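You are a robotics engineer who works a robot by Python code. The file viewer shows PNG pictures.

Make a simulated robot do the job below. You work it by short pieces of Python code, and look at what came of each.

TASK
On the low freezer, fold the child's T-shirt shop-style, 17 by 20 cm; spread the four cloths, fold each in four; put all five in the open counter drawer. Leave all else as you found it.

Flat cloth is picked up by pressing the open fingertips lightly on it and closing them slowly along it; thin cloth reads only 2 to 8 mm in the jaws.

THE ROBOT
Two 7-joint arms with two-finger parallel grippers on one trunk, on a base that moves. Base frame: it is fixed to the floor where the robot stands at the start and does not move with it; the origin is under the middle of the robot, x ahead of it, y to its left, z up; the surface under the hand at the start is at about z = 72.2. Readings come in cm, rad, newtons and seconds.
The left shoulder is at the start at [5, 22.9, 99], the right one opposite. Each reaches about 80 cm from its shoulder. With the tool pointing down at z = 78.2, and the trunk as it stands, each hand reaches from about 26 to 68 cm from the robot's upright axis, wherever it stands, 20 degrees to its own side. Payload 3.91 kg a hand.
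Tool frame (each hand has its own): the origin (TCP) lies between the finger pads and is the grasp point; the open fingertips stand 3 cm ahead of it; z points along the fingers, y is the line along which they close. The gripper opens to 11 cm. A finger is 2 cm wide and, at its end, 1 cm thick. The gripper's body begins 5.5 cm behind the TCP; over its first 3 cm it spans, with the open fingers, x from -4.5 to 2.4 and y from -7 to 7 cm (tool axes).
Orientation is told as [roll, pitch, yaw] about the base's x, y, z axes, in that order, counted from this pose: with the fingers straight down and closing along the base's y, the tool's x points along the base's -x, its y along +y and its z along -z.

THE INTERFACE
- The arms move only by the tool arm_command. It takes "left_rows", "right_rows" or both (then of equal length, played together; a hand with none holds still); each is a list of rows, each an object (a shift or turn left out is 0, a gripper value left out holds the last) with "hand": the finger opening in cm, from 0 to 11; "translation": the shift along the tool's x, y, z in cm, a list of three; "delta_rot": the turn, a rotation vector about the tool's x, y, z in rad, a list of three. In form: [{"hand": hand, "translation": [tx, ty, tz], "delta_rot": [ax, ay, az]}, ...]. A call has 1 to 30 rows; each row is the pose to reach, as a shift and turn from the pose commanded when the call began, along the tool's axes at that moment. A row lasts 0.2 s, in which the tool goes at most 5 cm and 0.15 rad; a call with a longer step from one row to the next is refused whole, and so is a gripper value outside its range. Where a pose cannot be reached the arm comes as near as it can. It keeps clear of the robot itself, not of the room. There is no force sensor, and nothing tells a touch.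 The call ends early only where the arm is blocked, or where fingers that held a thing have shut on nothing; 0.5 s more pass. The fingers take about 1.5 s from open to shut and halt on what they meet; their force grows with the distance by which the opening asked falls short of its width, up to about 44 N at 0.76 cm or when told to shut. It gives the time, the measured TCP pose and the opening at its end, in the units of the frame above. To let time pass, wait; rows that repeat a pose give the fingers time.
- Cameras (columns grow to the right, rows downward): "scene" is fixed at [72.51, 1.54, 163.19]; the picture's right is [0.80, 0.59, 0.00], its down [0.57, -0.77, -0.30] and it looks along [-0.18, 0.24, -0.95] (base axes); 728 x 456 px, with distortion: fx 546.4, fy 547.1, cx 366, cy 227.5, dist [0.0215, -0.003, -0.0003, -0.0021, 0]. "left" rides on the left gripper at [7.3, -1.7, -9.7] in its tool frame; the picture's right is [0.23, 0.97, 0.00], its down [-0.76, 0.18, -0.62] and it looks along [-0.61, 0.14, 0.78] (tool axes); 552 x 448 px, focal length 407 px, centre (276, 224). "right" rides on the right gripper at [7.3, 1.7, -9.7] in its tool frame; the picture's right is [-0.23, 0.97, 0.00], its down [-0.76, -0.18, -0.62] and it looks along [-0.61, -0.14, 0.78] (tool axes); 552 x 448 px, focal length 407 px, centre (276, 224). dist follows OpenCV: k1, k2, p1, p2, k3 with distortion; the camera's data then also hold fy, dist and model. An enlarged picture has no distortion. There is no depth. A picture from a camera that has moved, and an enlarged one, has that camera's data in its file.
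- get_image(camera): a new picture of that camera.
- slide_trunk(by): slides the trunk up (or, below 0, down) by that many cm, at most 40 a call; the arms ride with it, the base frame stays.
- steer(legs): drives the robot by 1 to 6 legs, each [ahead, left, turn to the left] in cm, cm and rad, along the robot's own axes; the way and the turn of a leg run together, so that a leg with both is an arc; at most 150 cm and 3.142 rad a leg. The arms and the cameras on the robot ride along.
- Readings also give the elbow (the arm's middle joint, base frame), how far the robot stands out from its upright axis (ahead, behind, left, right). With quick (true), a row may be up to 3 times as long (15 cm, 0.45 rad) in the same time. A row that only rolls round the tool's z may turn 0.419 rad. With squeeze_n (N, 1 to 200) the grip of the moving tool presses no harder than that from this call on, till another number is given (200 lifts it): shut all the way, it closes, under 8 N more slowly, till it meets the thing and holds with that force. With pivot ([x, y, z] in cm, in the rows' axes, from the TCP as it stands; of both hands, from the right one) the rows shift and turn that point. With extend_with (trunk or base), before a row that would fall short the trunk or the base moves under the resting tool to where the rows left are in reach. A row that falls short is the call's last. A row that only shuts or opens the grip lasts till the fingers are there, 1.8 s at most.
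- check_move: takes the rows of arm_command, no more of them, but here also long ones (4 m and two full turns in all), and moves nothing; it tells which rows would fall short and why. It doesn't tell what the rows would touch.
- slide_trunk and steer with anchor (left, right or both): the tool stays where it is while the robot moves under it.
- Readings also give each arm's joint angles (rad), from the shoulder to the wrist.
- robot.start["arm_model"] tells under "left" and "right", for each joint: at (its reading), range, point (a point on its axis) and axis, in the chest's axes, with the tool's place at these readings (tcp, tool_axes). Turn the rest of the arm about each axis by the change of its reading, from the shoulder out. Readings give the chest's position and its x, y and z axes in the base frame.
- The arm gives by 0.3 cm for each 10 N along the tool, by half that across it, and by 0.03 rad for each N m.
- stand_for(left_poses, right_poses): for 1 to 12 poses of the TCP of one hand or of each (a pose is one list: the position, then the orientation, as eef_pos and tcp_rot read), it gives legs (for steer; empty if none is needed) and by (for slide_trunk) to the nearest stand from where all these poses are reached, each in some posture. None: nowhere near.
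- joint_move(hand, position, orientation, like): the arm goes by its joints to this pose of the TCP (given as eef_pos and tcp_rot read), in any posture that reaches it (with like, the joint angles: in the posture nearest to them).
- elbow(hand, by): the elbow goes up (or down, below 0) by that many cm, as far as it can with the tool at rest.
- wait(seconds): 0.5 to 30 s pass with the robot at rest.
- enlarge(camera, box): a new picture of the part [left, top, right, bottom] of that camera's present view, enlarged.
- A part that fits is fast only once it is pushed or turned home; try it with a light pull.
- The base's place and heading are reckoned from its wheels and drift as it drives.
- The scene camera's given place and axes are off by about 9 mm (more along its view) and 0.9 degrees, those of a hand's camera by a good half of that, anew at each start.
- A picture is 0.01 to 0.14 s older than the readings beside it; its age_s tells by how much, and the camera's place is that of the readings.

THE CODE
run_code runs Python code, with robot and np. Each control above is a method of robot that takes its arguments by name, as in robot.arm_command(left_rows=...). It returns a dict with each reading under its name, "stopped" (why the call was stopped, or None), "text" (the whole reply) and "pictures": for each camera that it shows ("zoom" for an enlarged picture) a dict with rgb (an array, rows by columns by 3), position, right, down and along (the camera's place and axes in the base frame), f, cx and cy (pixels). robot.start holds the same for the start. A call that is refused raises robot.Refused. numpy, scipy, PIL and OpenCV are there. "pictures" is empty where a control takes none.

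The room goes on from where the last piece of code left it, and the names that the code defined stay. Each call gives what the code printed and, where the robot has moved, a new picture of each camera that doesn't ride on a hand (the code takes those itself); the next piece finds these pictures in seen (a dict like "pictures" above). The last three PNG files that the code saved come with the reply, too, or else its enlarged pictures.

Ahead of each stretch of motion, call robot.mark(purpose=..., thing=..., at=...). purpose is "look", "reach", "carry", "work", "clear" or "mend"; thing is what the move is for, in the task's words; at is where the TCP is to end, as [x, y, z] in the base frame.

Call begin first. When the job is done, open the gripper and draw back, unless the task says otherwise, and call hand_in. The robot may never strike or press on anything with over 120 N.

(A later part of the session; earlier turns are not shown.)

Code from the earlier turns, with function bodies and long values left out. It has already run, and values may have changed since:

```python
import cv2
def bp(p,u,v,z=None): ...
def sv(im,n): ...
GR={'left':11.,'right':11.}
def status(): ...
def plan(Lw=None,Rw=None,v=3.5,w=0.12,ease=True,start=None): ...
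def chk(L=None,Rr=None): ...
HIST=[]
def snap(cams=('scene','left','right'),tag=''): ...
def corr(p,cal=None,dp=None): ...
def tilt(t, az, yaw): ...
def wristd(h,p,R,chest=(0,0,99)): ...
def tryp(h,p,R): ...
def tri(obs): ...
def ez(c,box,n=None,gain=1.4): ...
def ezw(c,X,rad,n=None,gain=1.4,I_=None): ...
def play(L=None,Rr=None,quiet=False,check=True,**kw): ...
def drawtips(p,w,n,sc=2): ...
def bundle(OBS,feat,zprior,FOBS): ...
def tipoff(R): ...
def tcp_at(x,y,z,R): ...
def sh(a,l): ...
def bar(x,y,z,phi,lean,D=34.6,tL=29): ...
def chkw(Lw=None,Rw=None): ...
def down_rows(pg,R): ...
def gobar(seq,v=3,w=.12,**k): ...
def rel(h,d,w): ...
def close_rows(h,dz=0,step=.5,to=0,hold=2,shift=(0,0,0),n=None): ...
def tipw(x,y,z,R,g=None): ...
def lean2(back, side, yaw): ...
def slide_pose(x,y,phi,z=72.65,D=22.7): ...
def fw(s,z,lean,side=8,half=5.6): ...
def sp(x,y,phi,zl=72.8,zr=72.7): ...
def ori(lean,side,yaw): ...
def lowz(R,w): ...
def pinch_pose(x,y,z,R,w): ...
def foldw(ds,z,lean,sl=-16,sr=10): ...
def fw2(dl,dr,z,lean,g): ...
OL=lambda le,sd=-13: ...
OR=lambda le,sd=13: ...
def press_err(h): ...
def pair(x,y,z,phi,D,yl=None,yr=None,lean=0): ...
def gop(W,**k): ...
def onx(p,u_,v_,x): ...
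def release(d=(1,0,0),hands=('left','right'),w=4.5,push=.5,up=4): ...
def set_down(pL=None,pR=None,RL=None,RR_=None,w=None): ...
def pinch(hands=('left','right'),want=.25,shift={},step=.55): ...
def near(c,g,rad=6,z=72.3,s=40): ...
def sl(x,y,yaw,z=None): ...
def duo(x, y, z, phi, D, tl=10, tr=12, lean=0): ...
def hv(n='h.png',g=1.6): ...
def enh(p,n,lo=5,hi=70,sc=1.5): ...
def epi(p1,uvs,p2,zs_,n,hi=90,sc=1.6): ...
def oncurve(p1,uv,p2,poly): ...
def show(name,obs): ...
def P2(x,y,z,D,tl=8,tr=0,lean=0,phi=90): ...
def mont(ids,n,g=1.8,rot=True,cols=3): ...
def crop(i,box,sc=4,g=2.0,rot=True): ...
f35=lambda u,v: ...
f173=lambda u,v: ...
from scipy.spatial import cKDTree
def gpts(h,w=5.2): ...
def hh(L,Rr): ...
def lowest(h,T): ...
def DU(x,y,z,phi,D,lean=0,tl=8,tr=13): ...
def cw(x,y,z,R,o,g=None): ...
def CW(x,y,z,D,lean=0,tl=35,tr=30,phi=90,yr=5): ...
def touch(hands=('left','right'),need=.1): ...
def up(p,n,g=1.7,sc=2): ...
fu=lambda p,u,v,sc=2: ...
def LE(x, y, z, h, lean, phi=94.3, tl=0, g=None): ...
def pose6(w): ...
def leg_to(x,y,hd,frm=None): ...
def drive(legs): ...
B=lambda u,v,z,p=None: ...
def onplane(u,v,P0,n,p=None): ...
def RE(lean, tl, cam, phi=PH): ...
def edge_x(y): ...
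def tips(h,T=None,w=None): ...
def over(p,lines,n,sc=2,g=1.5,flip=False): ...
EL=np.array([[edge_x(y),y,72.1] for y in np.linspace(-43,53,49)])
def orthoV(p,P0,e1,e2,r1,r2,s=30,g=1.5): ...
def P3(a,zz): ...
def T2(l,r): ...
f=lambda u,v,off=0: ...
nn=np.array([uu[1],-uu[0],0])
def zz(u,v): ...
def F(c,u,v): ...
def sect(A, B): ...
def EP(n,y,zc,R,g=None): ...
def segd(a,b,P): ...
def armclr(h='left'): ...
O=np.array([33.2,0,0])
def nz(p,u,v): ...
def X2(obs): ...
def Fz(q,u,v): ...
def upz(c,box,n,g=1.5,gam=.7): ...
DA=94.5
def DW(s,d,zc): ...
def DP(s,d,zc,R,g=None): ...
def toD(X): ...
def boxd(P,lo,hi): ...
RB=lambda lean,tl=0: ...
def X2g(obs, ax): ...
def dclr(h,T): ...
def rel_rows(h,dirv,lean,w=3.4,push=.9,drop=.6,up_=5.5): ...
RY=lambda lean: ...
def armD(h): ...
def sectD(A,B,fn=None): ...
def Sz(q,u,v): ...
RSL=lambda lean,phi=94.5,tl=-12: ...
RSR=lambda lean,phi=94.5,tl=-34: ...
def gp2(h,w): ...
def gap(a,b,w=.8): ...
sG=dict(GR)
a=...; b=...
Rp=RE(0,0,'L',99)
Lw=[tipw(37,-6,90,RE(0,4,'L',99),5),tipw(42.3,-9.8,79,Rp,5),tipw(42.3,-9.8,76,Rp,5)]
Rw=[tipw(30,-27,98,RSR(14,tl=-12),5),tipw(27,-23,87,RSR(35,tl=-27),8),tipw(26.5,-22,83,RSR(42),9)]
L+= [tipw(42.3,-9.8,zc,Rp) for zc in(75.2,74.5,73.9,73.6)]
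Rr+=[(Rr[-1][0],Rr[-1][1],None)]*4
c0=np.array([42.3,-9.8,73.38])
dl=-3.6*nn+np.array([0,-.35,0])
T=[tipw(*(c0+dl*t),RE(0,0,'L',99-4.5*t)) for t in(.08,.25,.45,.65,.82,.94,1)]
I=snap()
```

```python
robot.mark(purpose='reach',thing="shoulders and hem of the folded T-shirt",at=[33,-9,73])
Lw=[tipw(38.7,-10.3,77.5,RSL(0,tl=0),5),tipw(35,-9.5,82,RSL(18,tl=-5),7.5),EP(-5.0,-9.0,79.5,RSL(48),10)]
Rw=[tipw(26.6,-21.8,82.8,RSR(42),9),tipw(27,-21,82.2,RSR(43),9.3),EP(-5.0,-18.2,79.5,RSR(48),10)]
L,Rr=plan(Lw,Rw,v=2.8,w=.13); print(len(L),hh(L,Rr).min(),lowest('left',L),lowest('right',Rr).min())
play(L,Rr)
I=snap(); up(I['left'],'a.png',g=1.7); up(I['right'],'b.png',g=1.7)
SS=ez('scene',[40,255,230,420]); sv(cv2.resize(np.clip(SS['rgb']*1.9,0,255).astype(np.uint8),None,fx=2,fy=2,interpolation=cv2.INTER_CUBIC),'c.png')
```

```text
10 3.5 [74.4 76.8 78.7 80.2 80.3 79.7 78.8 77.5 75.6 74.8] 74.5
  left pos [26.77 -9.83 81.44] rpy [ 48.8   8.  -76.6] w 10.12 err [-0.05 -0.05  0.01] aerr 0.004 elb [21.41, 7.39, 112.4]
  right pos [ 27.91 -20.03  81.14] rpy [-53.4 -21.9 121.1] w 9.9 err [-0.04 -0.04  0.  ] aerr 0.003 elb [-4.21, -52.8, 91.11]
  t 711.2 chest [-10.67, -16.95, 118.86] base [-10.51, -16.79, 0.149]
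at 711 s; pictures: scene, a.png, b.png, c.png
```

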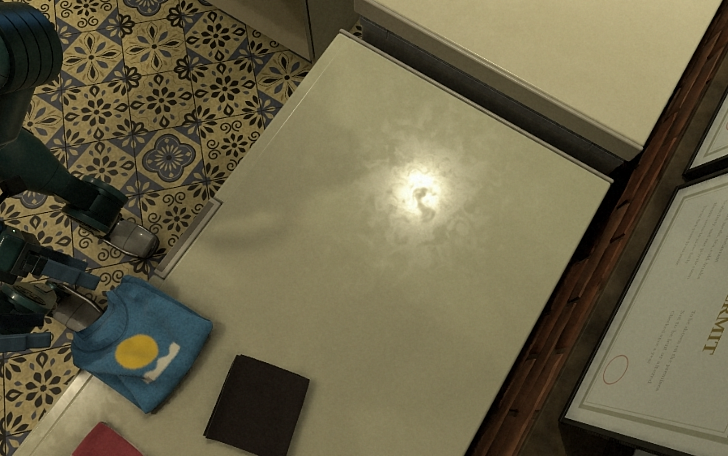

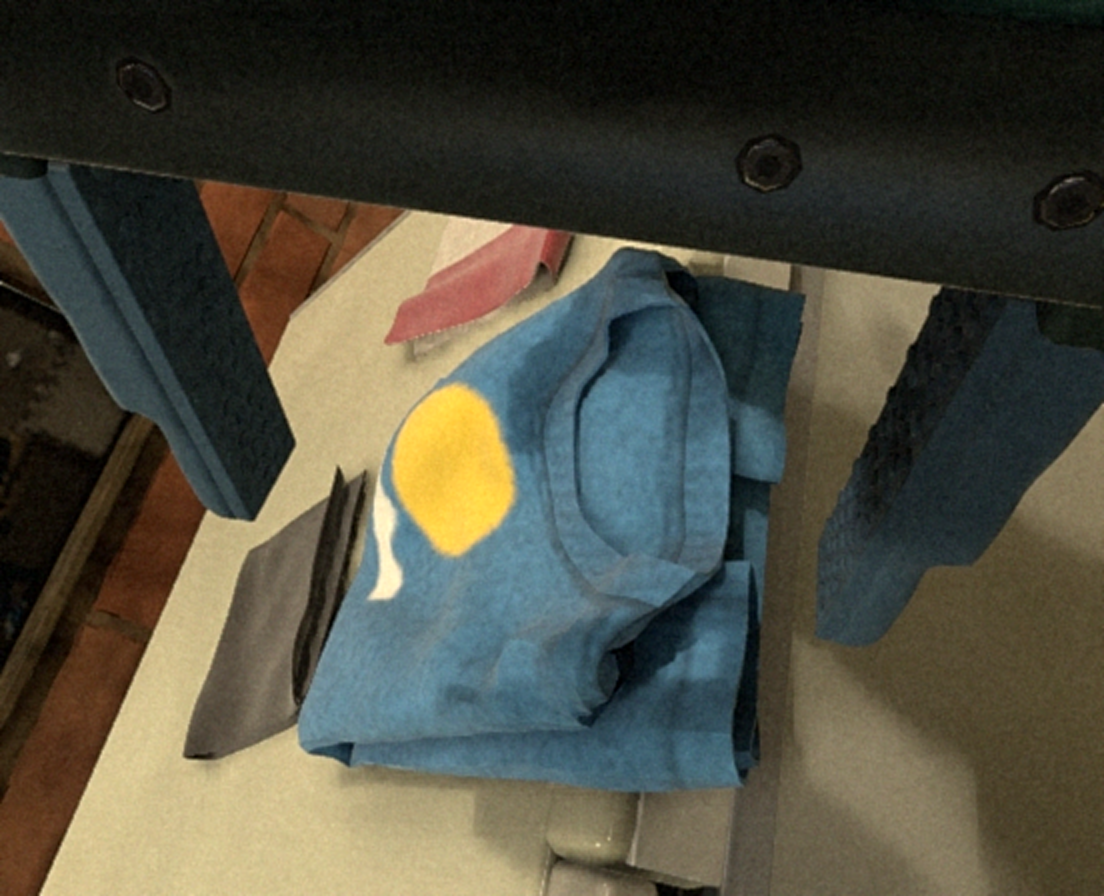

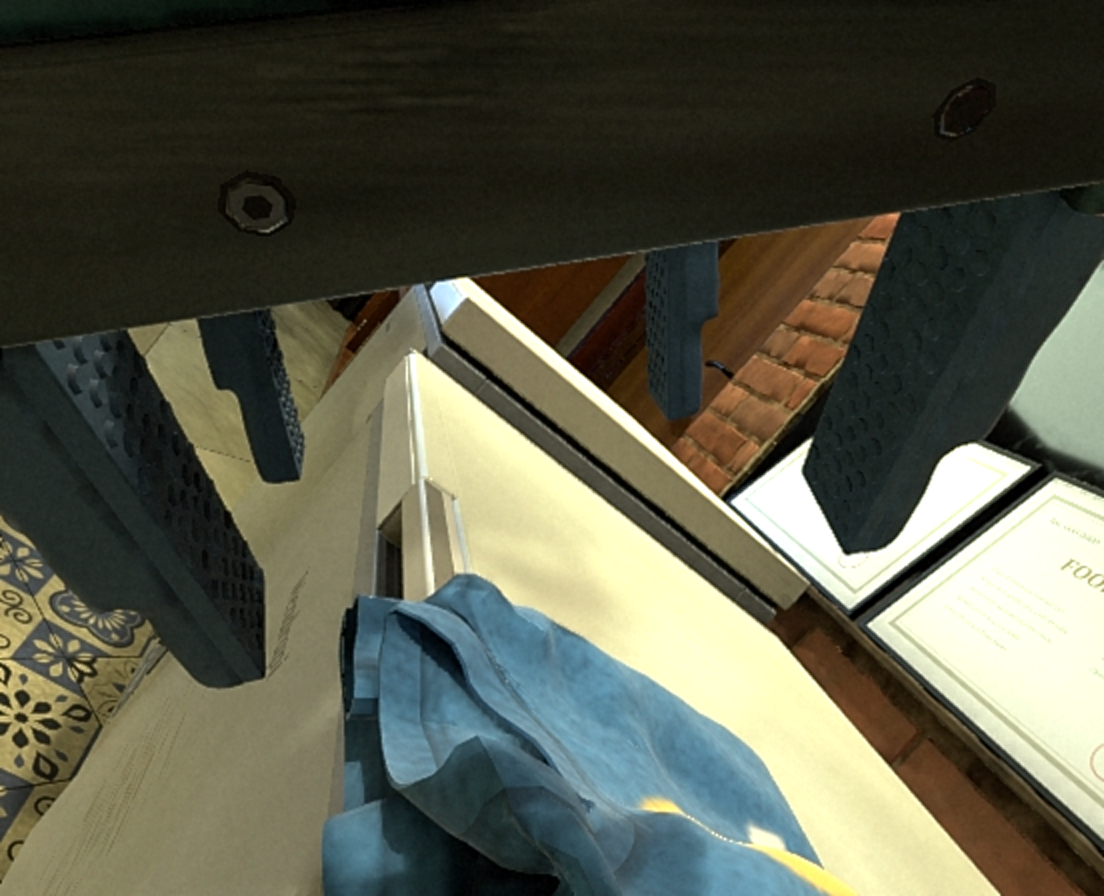

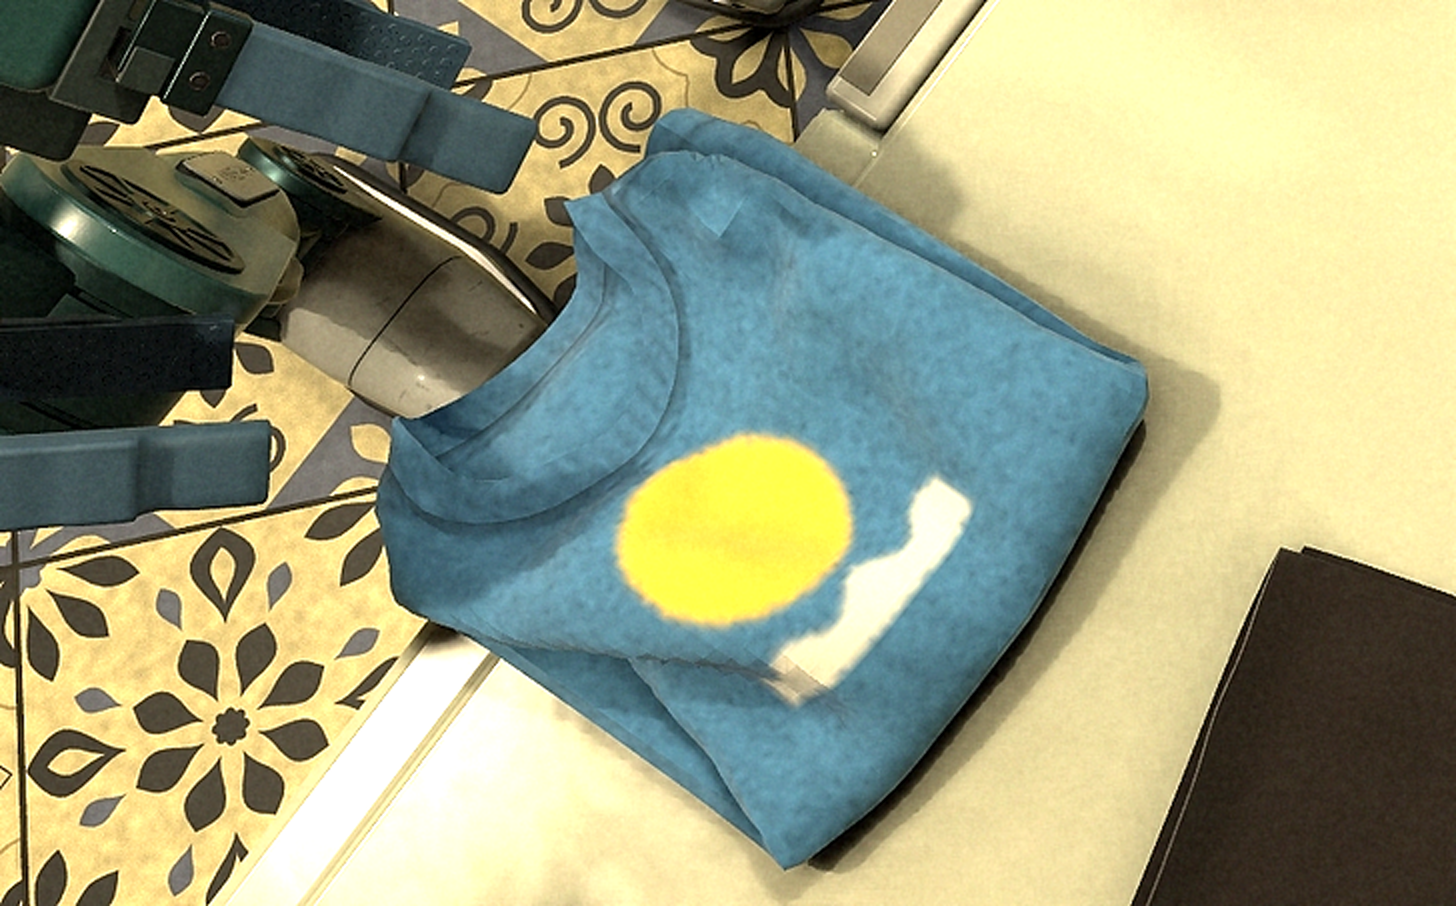

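```python
cl,cr=corr(I['left']),corr(I['right']); qS=corr(SS)
def toE(X): X=np.array(X,float); return np.stack([(X-O)@nn,X[...,1],X[...,2]],-1)
print('cams',np.round(toE(cl['position']),1),np.round(toE(cr['position']),1))
for k,(a,b,c) in {'flapL':((750,562),(347,715),None),'flapR':((780,480),(323,825),None),'hemL':((740,785),(357,597),None),'hemLlow':((759,765),(345,612),None),'colL':((712,572),(392,612),(566,200)),'colR':((680,305),(398,787),(395,418)),'shL':((590,722),(466,574),(712,155))}.items():
    X,e=tri([F(cl,*a),F(cr,*b)]); s=k+' %s %s'%(np.round(toE(X),2),e)
    if c: Y=bp(*Sz(qS,*c),X[2]); s+='  scene-told %s'%np.round((Y-X)[:2],2)
    print(s)
print('low hem'); sectD([F(cl,*q) for q in((760,680),(762,610),(768,520))],[F(cr,*q) for q in((345,612),(341,660),(345,720),(344,810))],toE)
for zc in (70,70.5,71,71.5): print(zc,[np.round(toE(bp(*F(cl,u,v),zc)),1).tolist() for u,v in((803,295),(793,380),(783,440))])
# lid's lower front edge is at z=67.9 ; bright top bevel at z=71.55
print('face L',[np.round(toE(bp(*F(cl,u,v),67.9)),2).tolist() for u,v in((737,800),(722,885),(790,270))])
print('face R',[np.round(toE(bp(*F(cr,u,v),71.55)),2).tolist() for u,v in((409,370),(414,470))], [np.round(toE(bp(*F(cr,u,v),67.8)),2).tolist() for u,v in((385,385),(380,520))])
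pl=upz('left',[130,40,290,340],'a.png',1.9); pr=upz('right',[280,0,420,180],'b.png',1.9)
over(SS,tips('left')+tips('right')+[EL],'c.png',g=1.9);
```

```text
cams [-16.9  -5.1  87.2] [-10.8 -31.5  82.3]
flapL [ -3.46 -11.59  71.48] [0.23, 0.23]
flapR [ -3.24 -14.47  70.44] [0.21, 0.21]
hemL [-3.99 -6.14 71.92] [0.02, 0.02]
hemLlow [-4.12 -6.68 71.5 ] [0.01, 0.01]
colL [ -4.13 -10.42  73.88] [0.02, 0.02]  scene-told [0.12 0.36]
colR [ -3.62 -17.72  74.73] [0.87, 0.87]  scene-told [0.05 0.32]
shL [-1.84 -6.54 74.77] [0.06, 0.06]  scene-told [1.   0.13]
low hem
    [-4.57 -8.41 72.28] 0.02
    [-4.95 -9.85 72.91] 0.03
    [ -5.47 -11.7   73.7 ] 0.01
70 [[-2.7, -21.5, 70.0], [-2.7, -18.2, 70.0], [-2.6, -16.1, 70.0]]
70.5 [[-3.1, -21.0, 70.5], [-3.1, -17.8, 70.5], [-3.0, -15.8, 70.5]]
71 [[-3.5, -20.6, 71.0], [-3.5, -17.5, 71.0], [-3.4, -15.5, 71.0]]
71.5 [[-3.9, -20.1, 71.5], [-3.9, -17.1, 71.5], [-3.8, -15.2, 71.5]]
face L [[-0.59, -6.01, 67.9], [-0.41, -3.82, 67.9], [-0.24, -24.98, 67.9]]
face R [[0.33, 47.79, 71.55], [-0.45, 15.05, 71.55]] [[0.35, 54.65, 67.8], [-0.03, 15.46, 67.8]]
at 711 s; pictures: a.png, b.png, c.png
```

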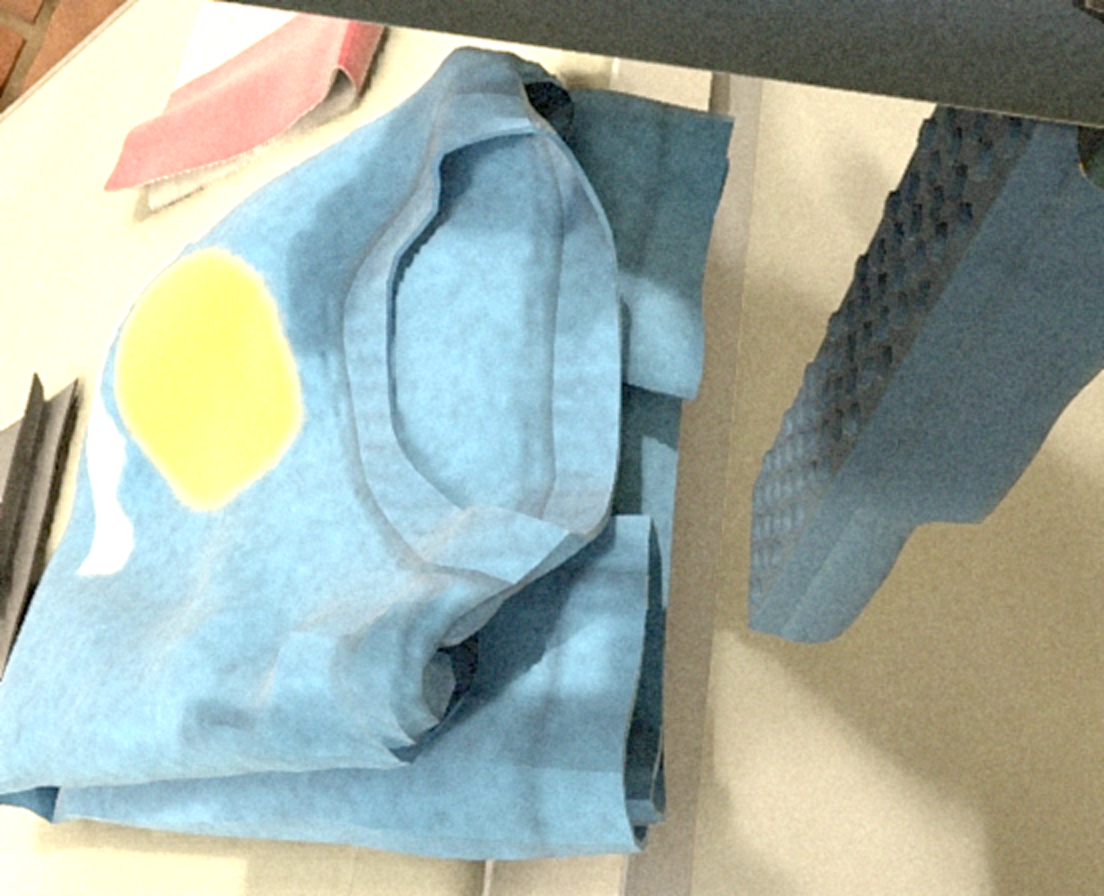

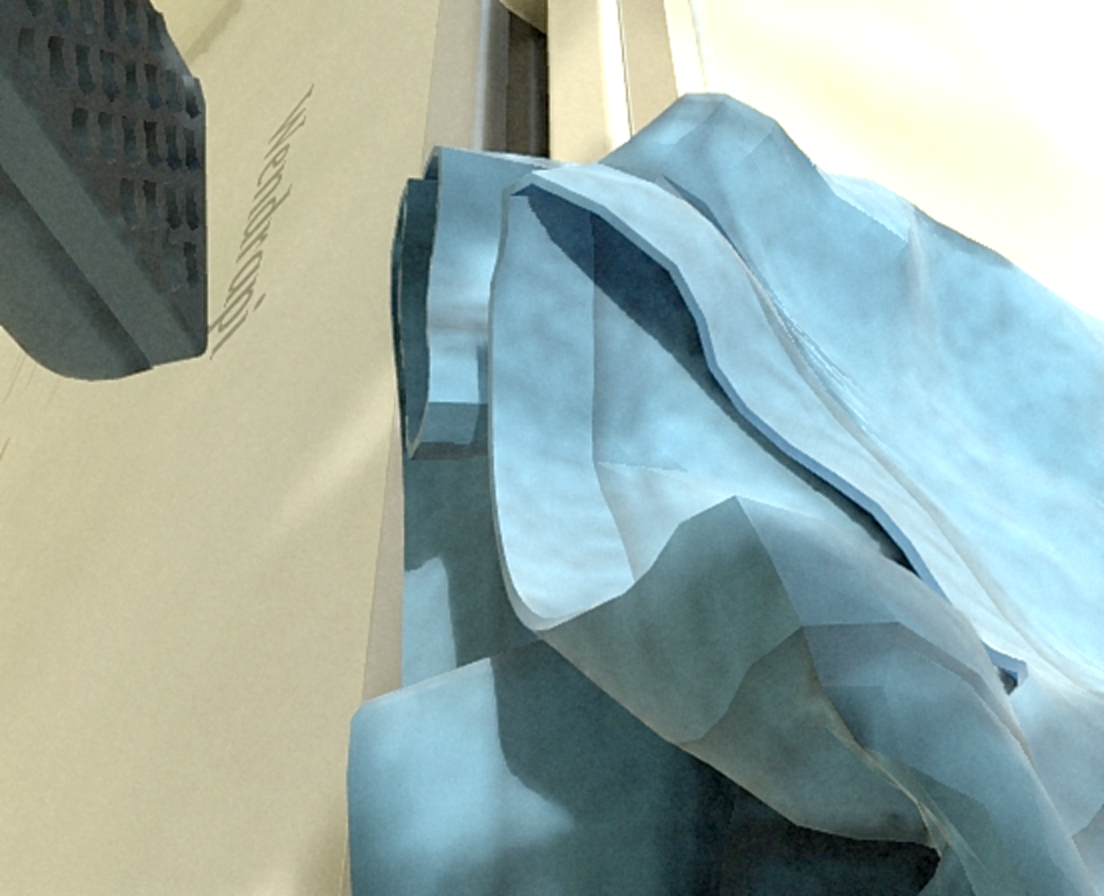

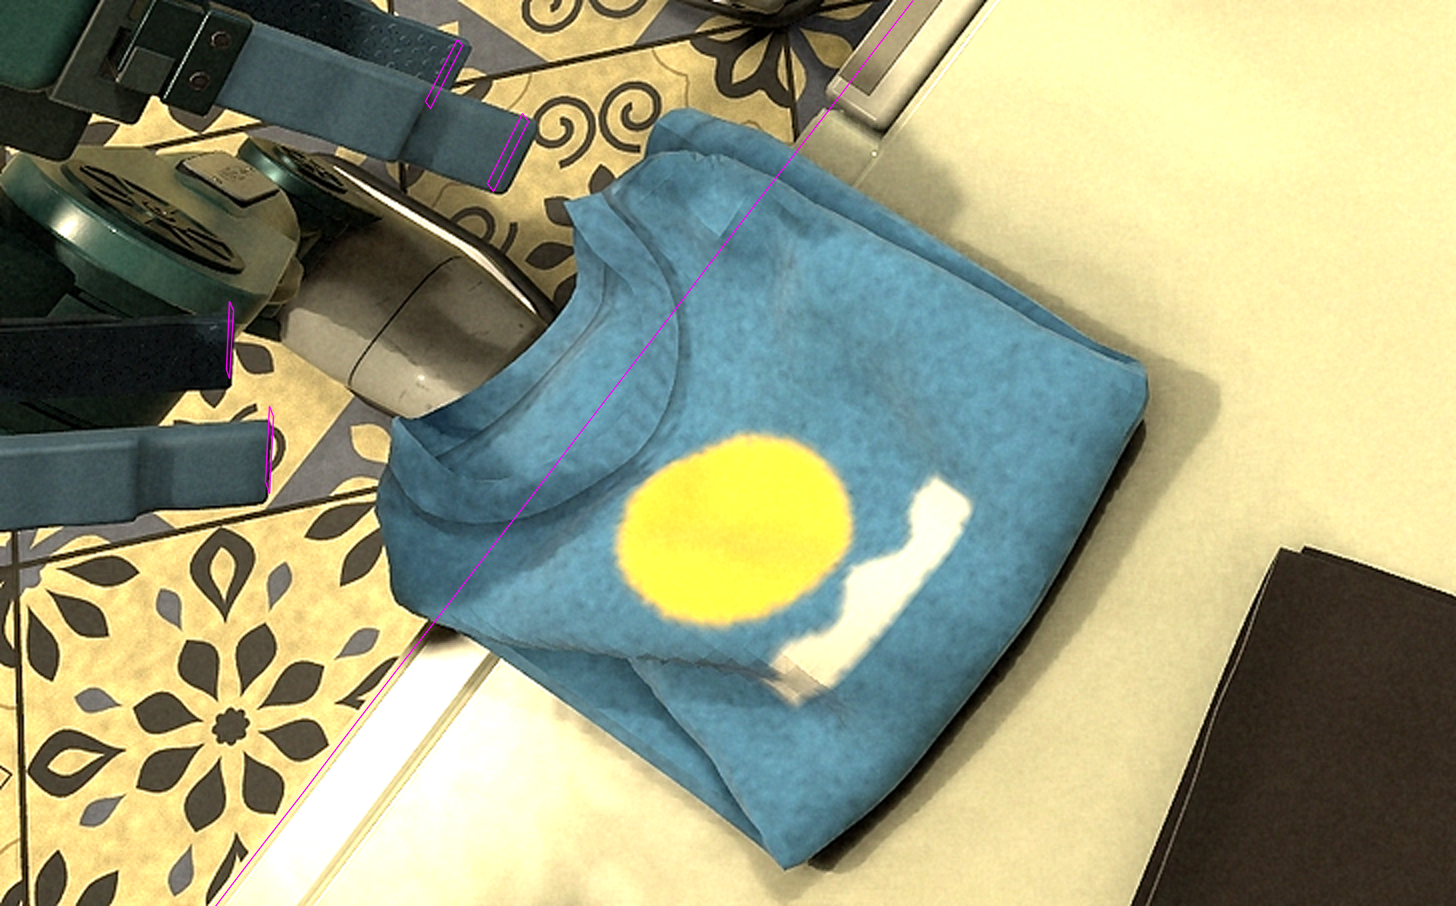

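```python
def LT(h,n,y,zc,R,w):
    # pose from the lower fingertip's inner edge (centre of it)
    b=R[:,1]*np.sign(R[2,1]); X=np.array([edge_x(y)+n,y,zc])+b*w/2
    return tipw(*X,R,w)
def lclr(h,T,face=-.6):
    w=GR[h]; o=[]
    for p,R,g in T:
        w=g if g is not None else w
        P=toE(gpts(h,w)@R.T+p); d=boxd(P,(face,-43,67.8),(70,53,72.1)); o.append([d[135:183].min(),d[-8:].min(),np.r_[d[:135],d[183:-8]].min()])
    return np.round(o,2)
RLs=RSL(55,tl=-10); RRs=RSR(54,tl=-31); yL,yR=-9.2,-17.9
Lw=[LT('left',-6.3,yL,72.5,RLs,11),LT('left',-5.2,yL,68.9,RLs,11),LT('left',-3.6,yL,68.2,RLs,11),LT('left',-1.2,yL,68.2,RLs,11)]
Rw=[LT('right',-6.3,yR,72.5,RRs,11),LT('right',-5.0,yR,68.6,RRs,11),LT('right',-3.4,yR,67.8,RRs,11),LT('right',-1.25,yR,67.8,RRs,11)]
L,Rr=plan(Lw,Rw,v=1.6); print(len(L),hh(L,Rr).min(),chk(L,Rr)); print(np.hstack([lclr('left',L),lclr('right',Rr)]))
for h,T in(('left',L),('right',Rr)):
    for t in tips(h,T[-1][:2],11): print(h,np.round(toE(t[:2]),2).tolist())
    p,R,_=T[-1]; print('cam',np.round(toE(p+R@np.array([7.3,-1.7 if h=='left' else 1.7,-9.7])),1))
```

```text
9 3.0 every row is in reach
[[ 7.83 20.17 15.03  7.51 12.19 13.4 ]
 [ 6.49 18.62 13.62  6.19 11.02 12.04]
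 [ 5.47 17.17 12.27  5.18  9.88 10.67]
 [ 5.1  16.08 11.1   4.75  8.67  9.37]
 [ 4.74 14.9  10.02  4.31  7.27  8.13]
 [ 3.92 13.69  8.81  3.42  5.92  6.8 ]
 [ 2.4  12.32  7.43  1.97  4.65  5.43]
 [ 0.99 11.31  6.23  0.75  3.98  4.39]
 [ 0.46 10.84  5.8   0.38  3.82  4.01]]
left [[-1.06, -10.17, 68.1], [-1.34, -8.23, 68.3]]
left [[5.25, -9.68, 77.11], [4.97, -7.73, 77.31]]
cam [-10.3  -4.9  79.2]
right [[4.8, -16.57, 77.0], [5.63, -18.21, 76.4]]
right [[-1.67, -17.08, 68.1], [-0.83, -18.72, 67.5]]
cam [ -4.7 -30.9  75. ]
at 711 s; pictures: scene
```

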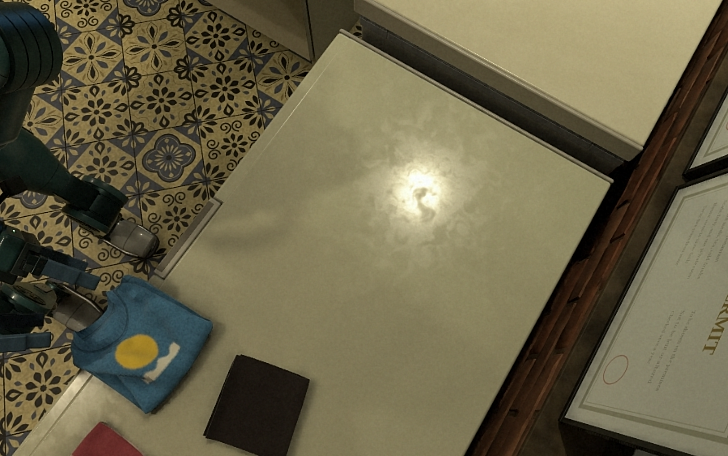

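```python
Rw=[LT('right',-6.3,yR,72.5,RRs,11),LT('right',-5.0,yR,68.7,RRs,11),LT('right',-3.4,yR,68.0,RRs,11),LT('right',-1.3,yR,68.0,RRs,11)]
L,Rr=plan(Lw,Rw,v=1.5)
play(L,Rr)
I=snap(); up(I['left'],'a.png',g=1.8); up(I['right'],'b.png',g=1.8)
```

```text
left pos [33.48 -9.63 74.32] rpy [ 55.4   5.6 -77.2] w 10.96 err [-0.05  0.02 -0.05] aerr 0.003 elb [17.8, 9.6, 103.52]
  right pos [ 34.63 -19.37  73.98] rpy [-58.1 -17.6 120.2] w 11.0 err [ 0.02 -0.05  0.04] aerr 0.004 elb [-3.5, -44.89, 88.39]
  t 713.4 chest [-10.66, -16.95, 118.88] base [-10.52, -16.79, 0.149]
at 714 s; pictures: scene, a.png, b.png
```

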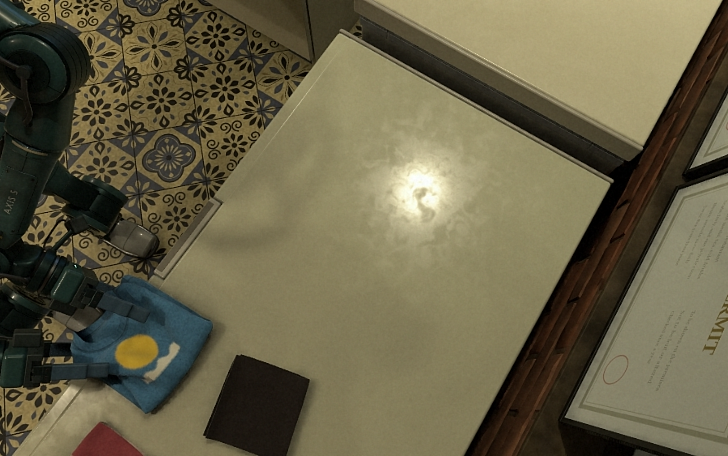

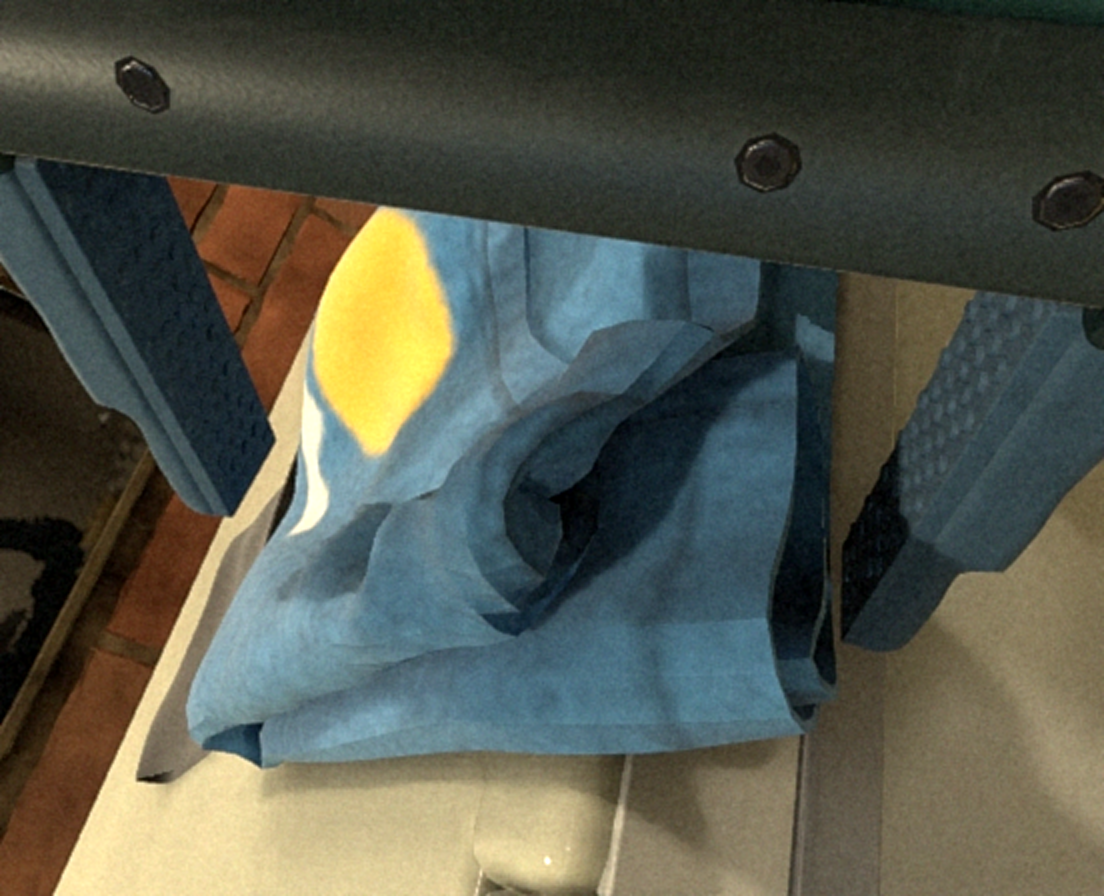

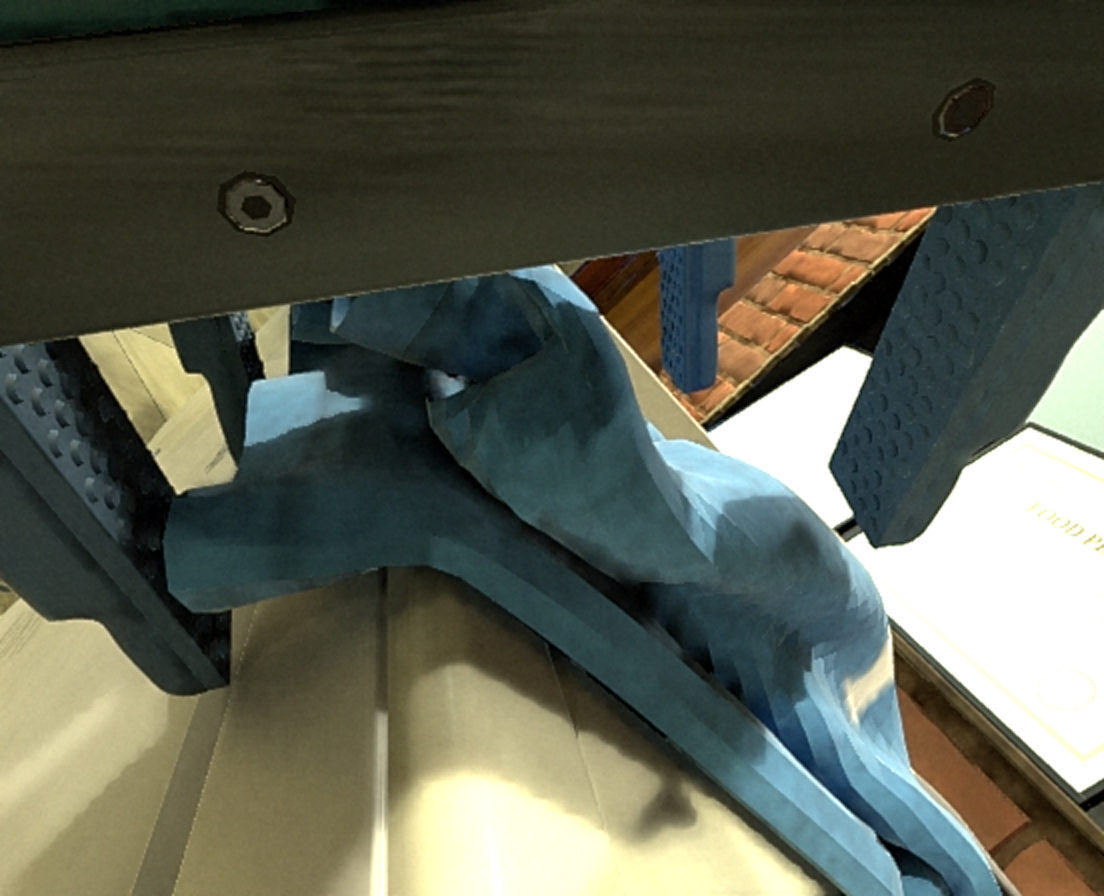

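```python
pr=upz('right',[380,80,510,260],'b.png',2.2,gam=.6); pl=upz('left',[70,70,200,280],'a.png',2.0,gam=.6)
cl,cr=corr(I['left']),corr(I['right']); Hl=[corr(q) for q in HIST if q['cam']=='left']; Hr=[corr(q) for q in HIST if q['cam']=='right']
print('hemL low',np.round(toE(tri([F(Hl[-2],759,765),F(cl,835,695)])[0]),2),'flapL',np.round(toE(tri([F(Hl[-2],750,562),F(cl,797,345)])[0]),2))
```

```text
hemL low [-3.56 -6.75 70.79] flapL [ -3.55 -11.42  71.97]
at 714 s; pictures: b.png, a.png
```

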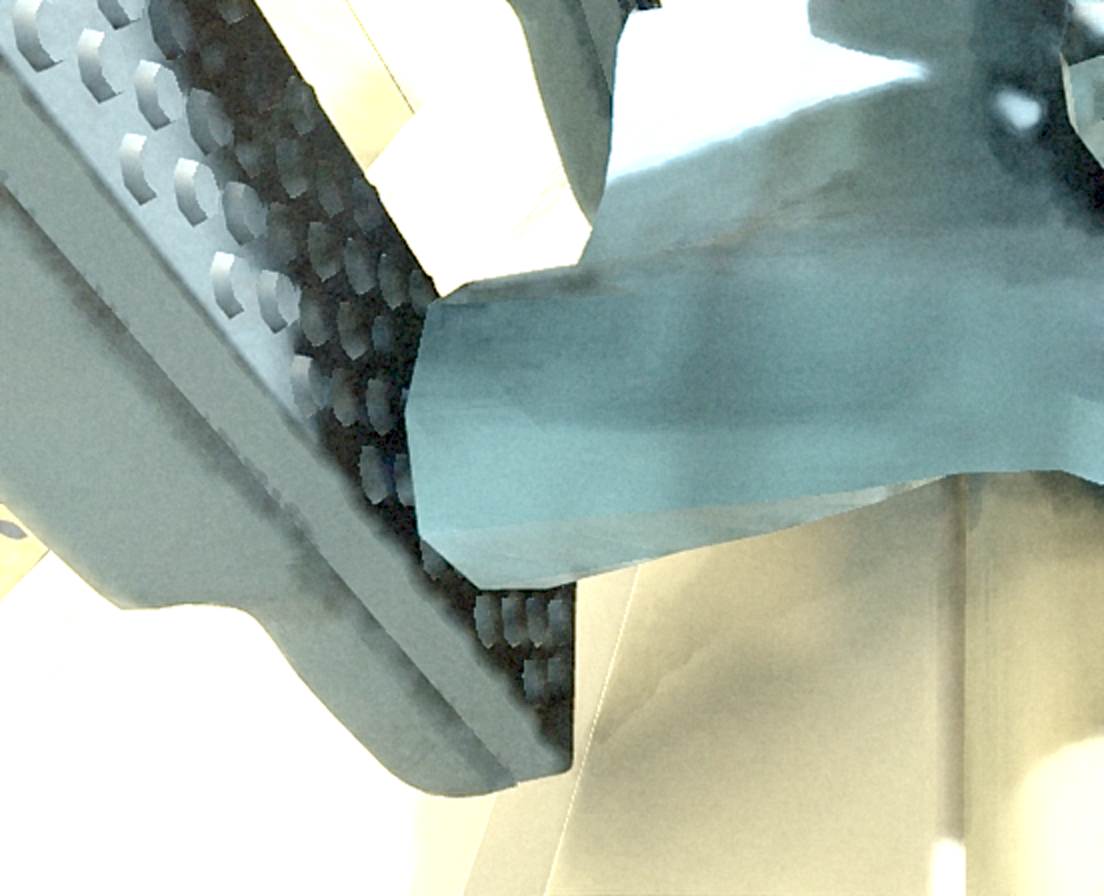

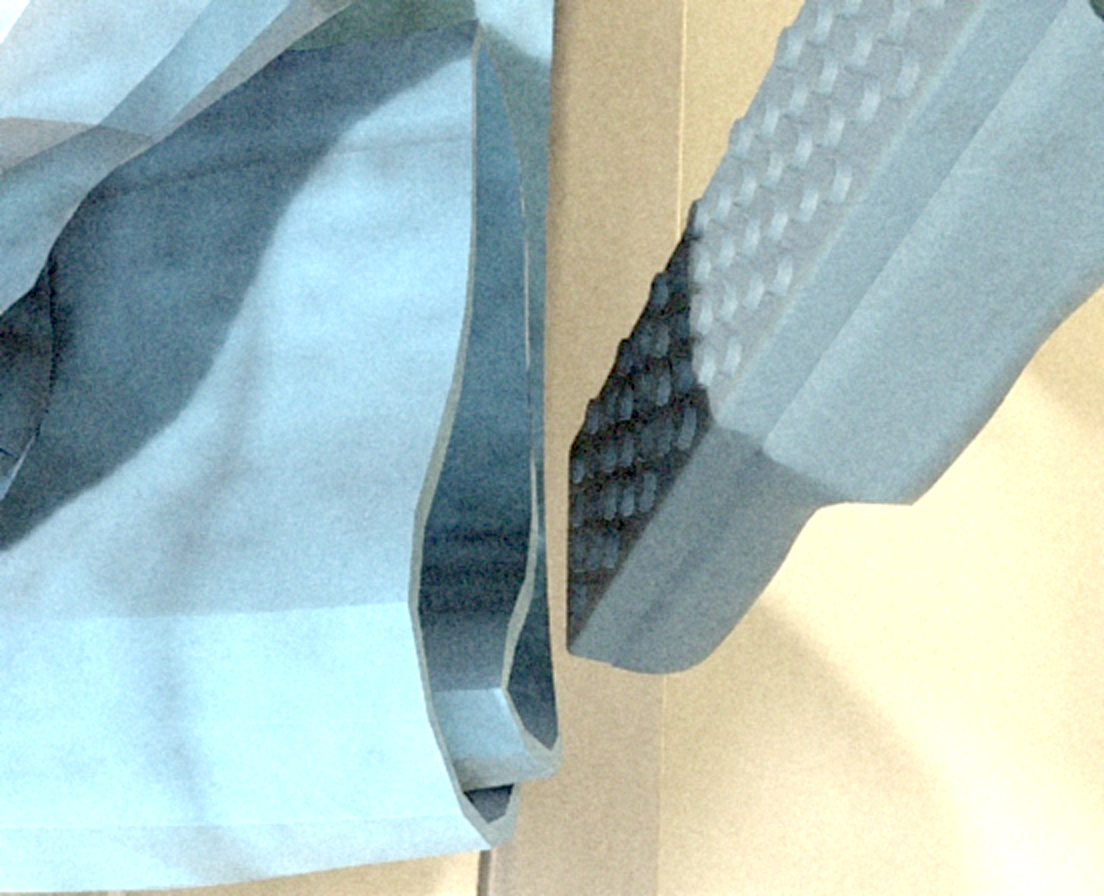

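```python
Lw=[LT('left',-1.3,yL,69.2,RLs,11),LT('left',-1.7,yL,70.3,RLs,11),LT('left',-1.45,yL,71.5,RLs,11),LT('left',-.85,yL,72.4,RLs,11)]
Rw=[LT('right',-1.9,yR,69.0,RRs,11),LT('right',-2.1,yR,70.2,RRs,11),LT('right',-1.7,yR,71.5,RRs,11),LT('right',-1.05,yR,72.55,RRs,11)]
L,Rr=plan(Lw,Rw,v=.8); print(len(L),lclr('left',L).min(0),lclr('right',Rr).min(0))
play(L,Rr)
I=snap(); up(I['left'],'a.png',g=1.8); up(I['right'],'b.png',g=1.8)
```

```text
8 [ 0.23 10.93  5.93] [0.15 4.12 4.42]
  left pos [33.79 -9.63 78.56] rpy [ 55.4   5.6 -77.3] w 10.96 err [-0.09  0.02 -0.01] aerr 0.002 elb [18.8, 11.1, 105.7]
  right pos [ 34.84 -19.38  78.5 ] rpy [-58.  -17.6 120.2] w 11.0 err [-0.02 -0.06  0.01] aerr 0.004 elb [-4.1, -44.19, 88.29]
  t 715.7 chest [-10.67, -16.95, 118.88] base [-10.51, -16.79, 0.149]
at 716 s; pictures: scene, a.png, b.png
```

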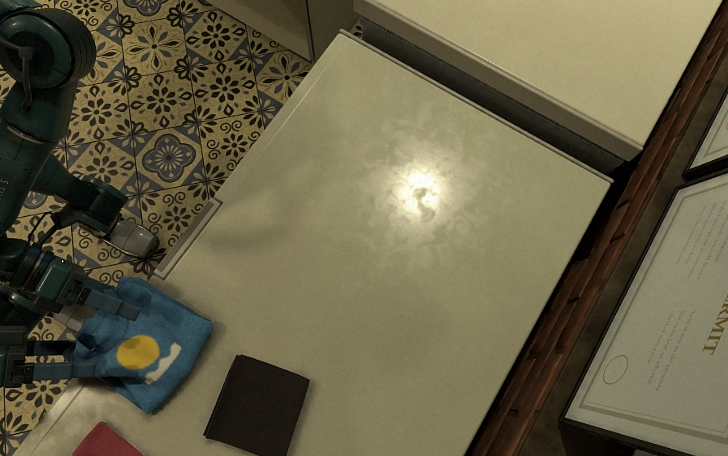

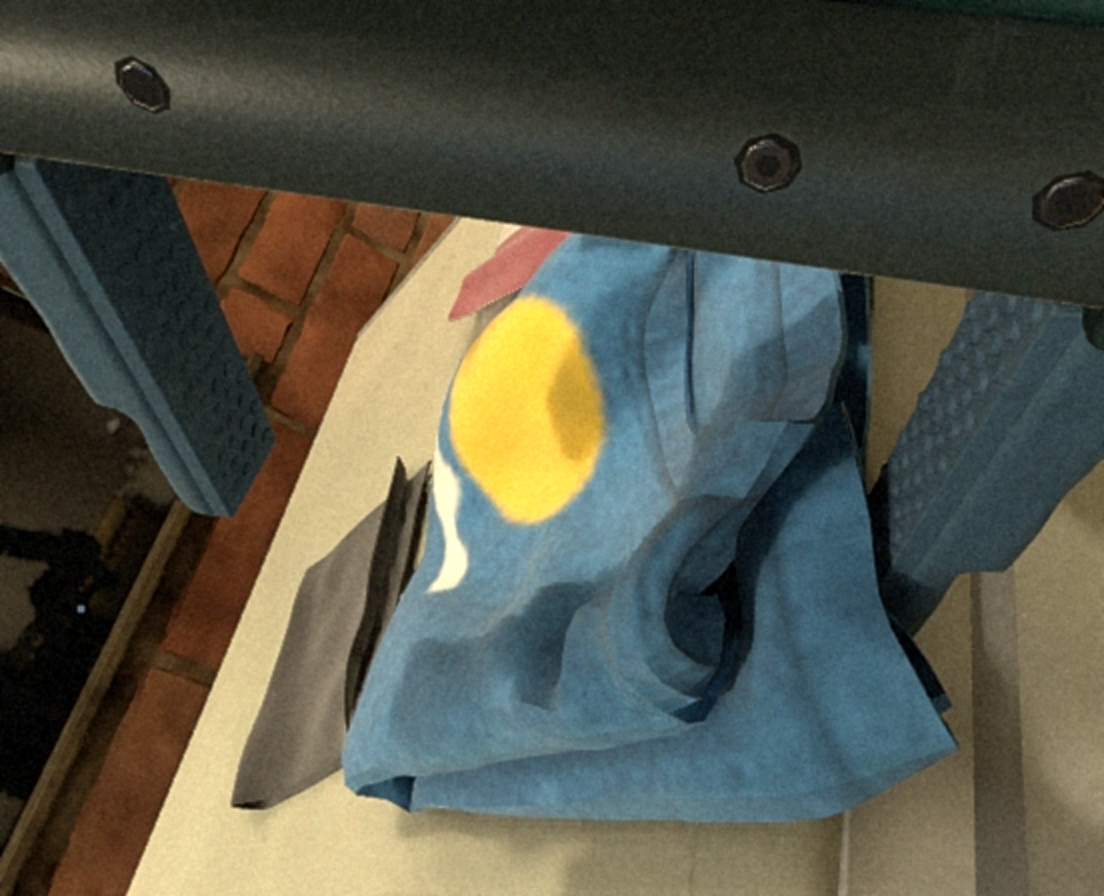

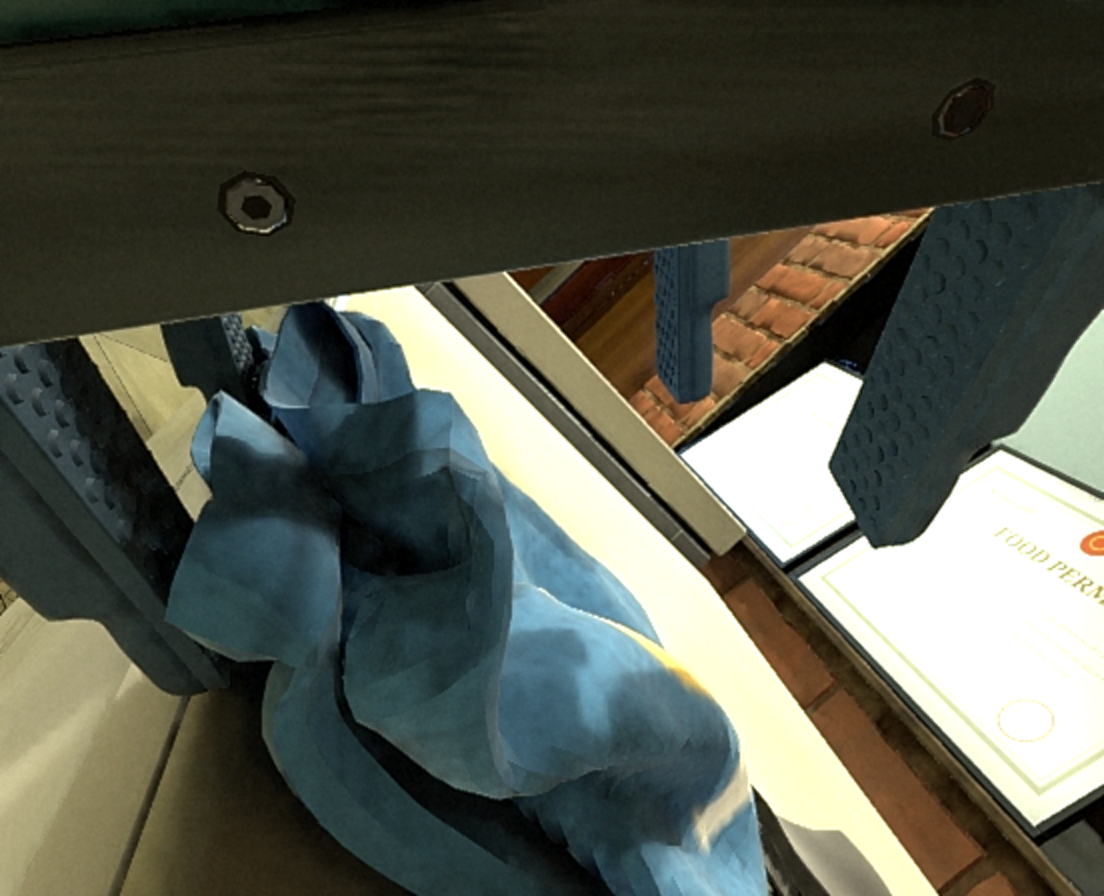

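```python
ws=list(np.linspace(11,1.2,14)[1:])
L=[LT('left',-.85,yL,72.4,RLs,w) for w in ws]; Rr=[LT('right',-1.05,yR,72.55,RRs,w) for w in ws]
for w in(.5,0,0): L.append((L[-1][0],L[-1][1],w)); Rr.append((Rr[-1][0],Rr[-1][1],w))
print(lclr('left',L[:13]).min(0),lclr('right',Rr[:13]).min(0),hh(L,Rr).min())
play(L,Rr)
I=snap(); up(I['left'],'a.png',g=1.8); up(I['right'],'b.png',g=1.8)
SS=ez('scene',[40,255,230,420]); sv(cv2.resize(np.clip(SS['rgb']*1.9,0,255).astype(np.uint8),None,fx=2,fy=2,interpolation=cv2.INTER_CUBIC),'c.png')
```

```text
[ 0.23 12.77  7.92] [0.15 5.72 6.64] 2.8
  left pos [31.14 -9.89 74.93] rpy [ 56.3   5.5 -77. ] w 0.88 err [ 0.06 -0.02  0.37] aerr 0.017 elb [17.61, 9.81, 103.11]
  right pos [ 31.96 -19.59  74.58] rpy [-58.6 -17.5 120.4] w 0.85 err [-0.03 -0.04  0.06] aerr 0.010 elb [-6.18, -45.2, 88.69]
  t 724.6 chest [-10.72, -16.96, 118.89] base [-10.51, -16.79, 0.149]
at 725 s; pictures: scene, a.png, b.png, c.png
```

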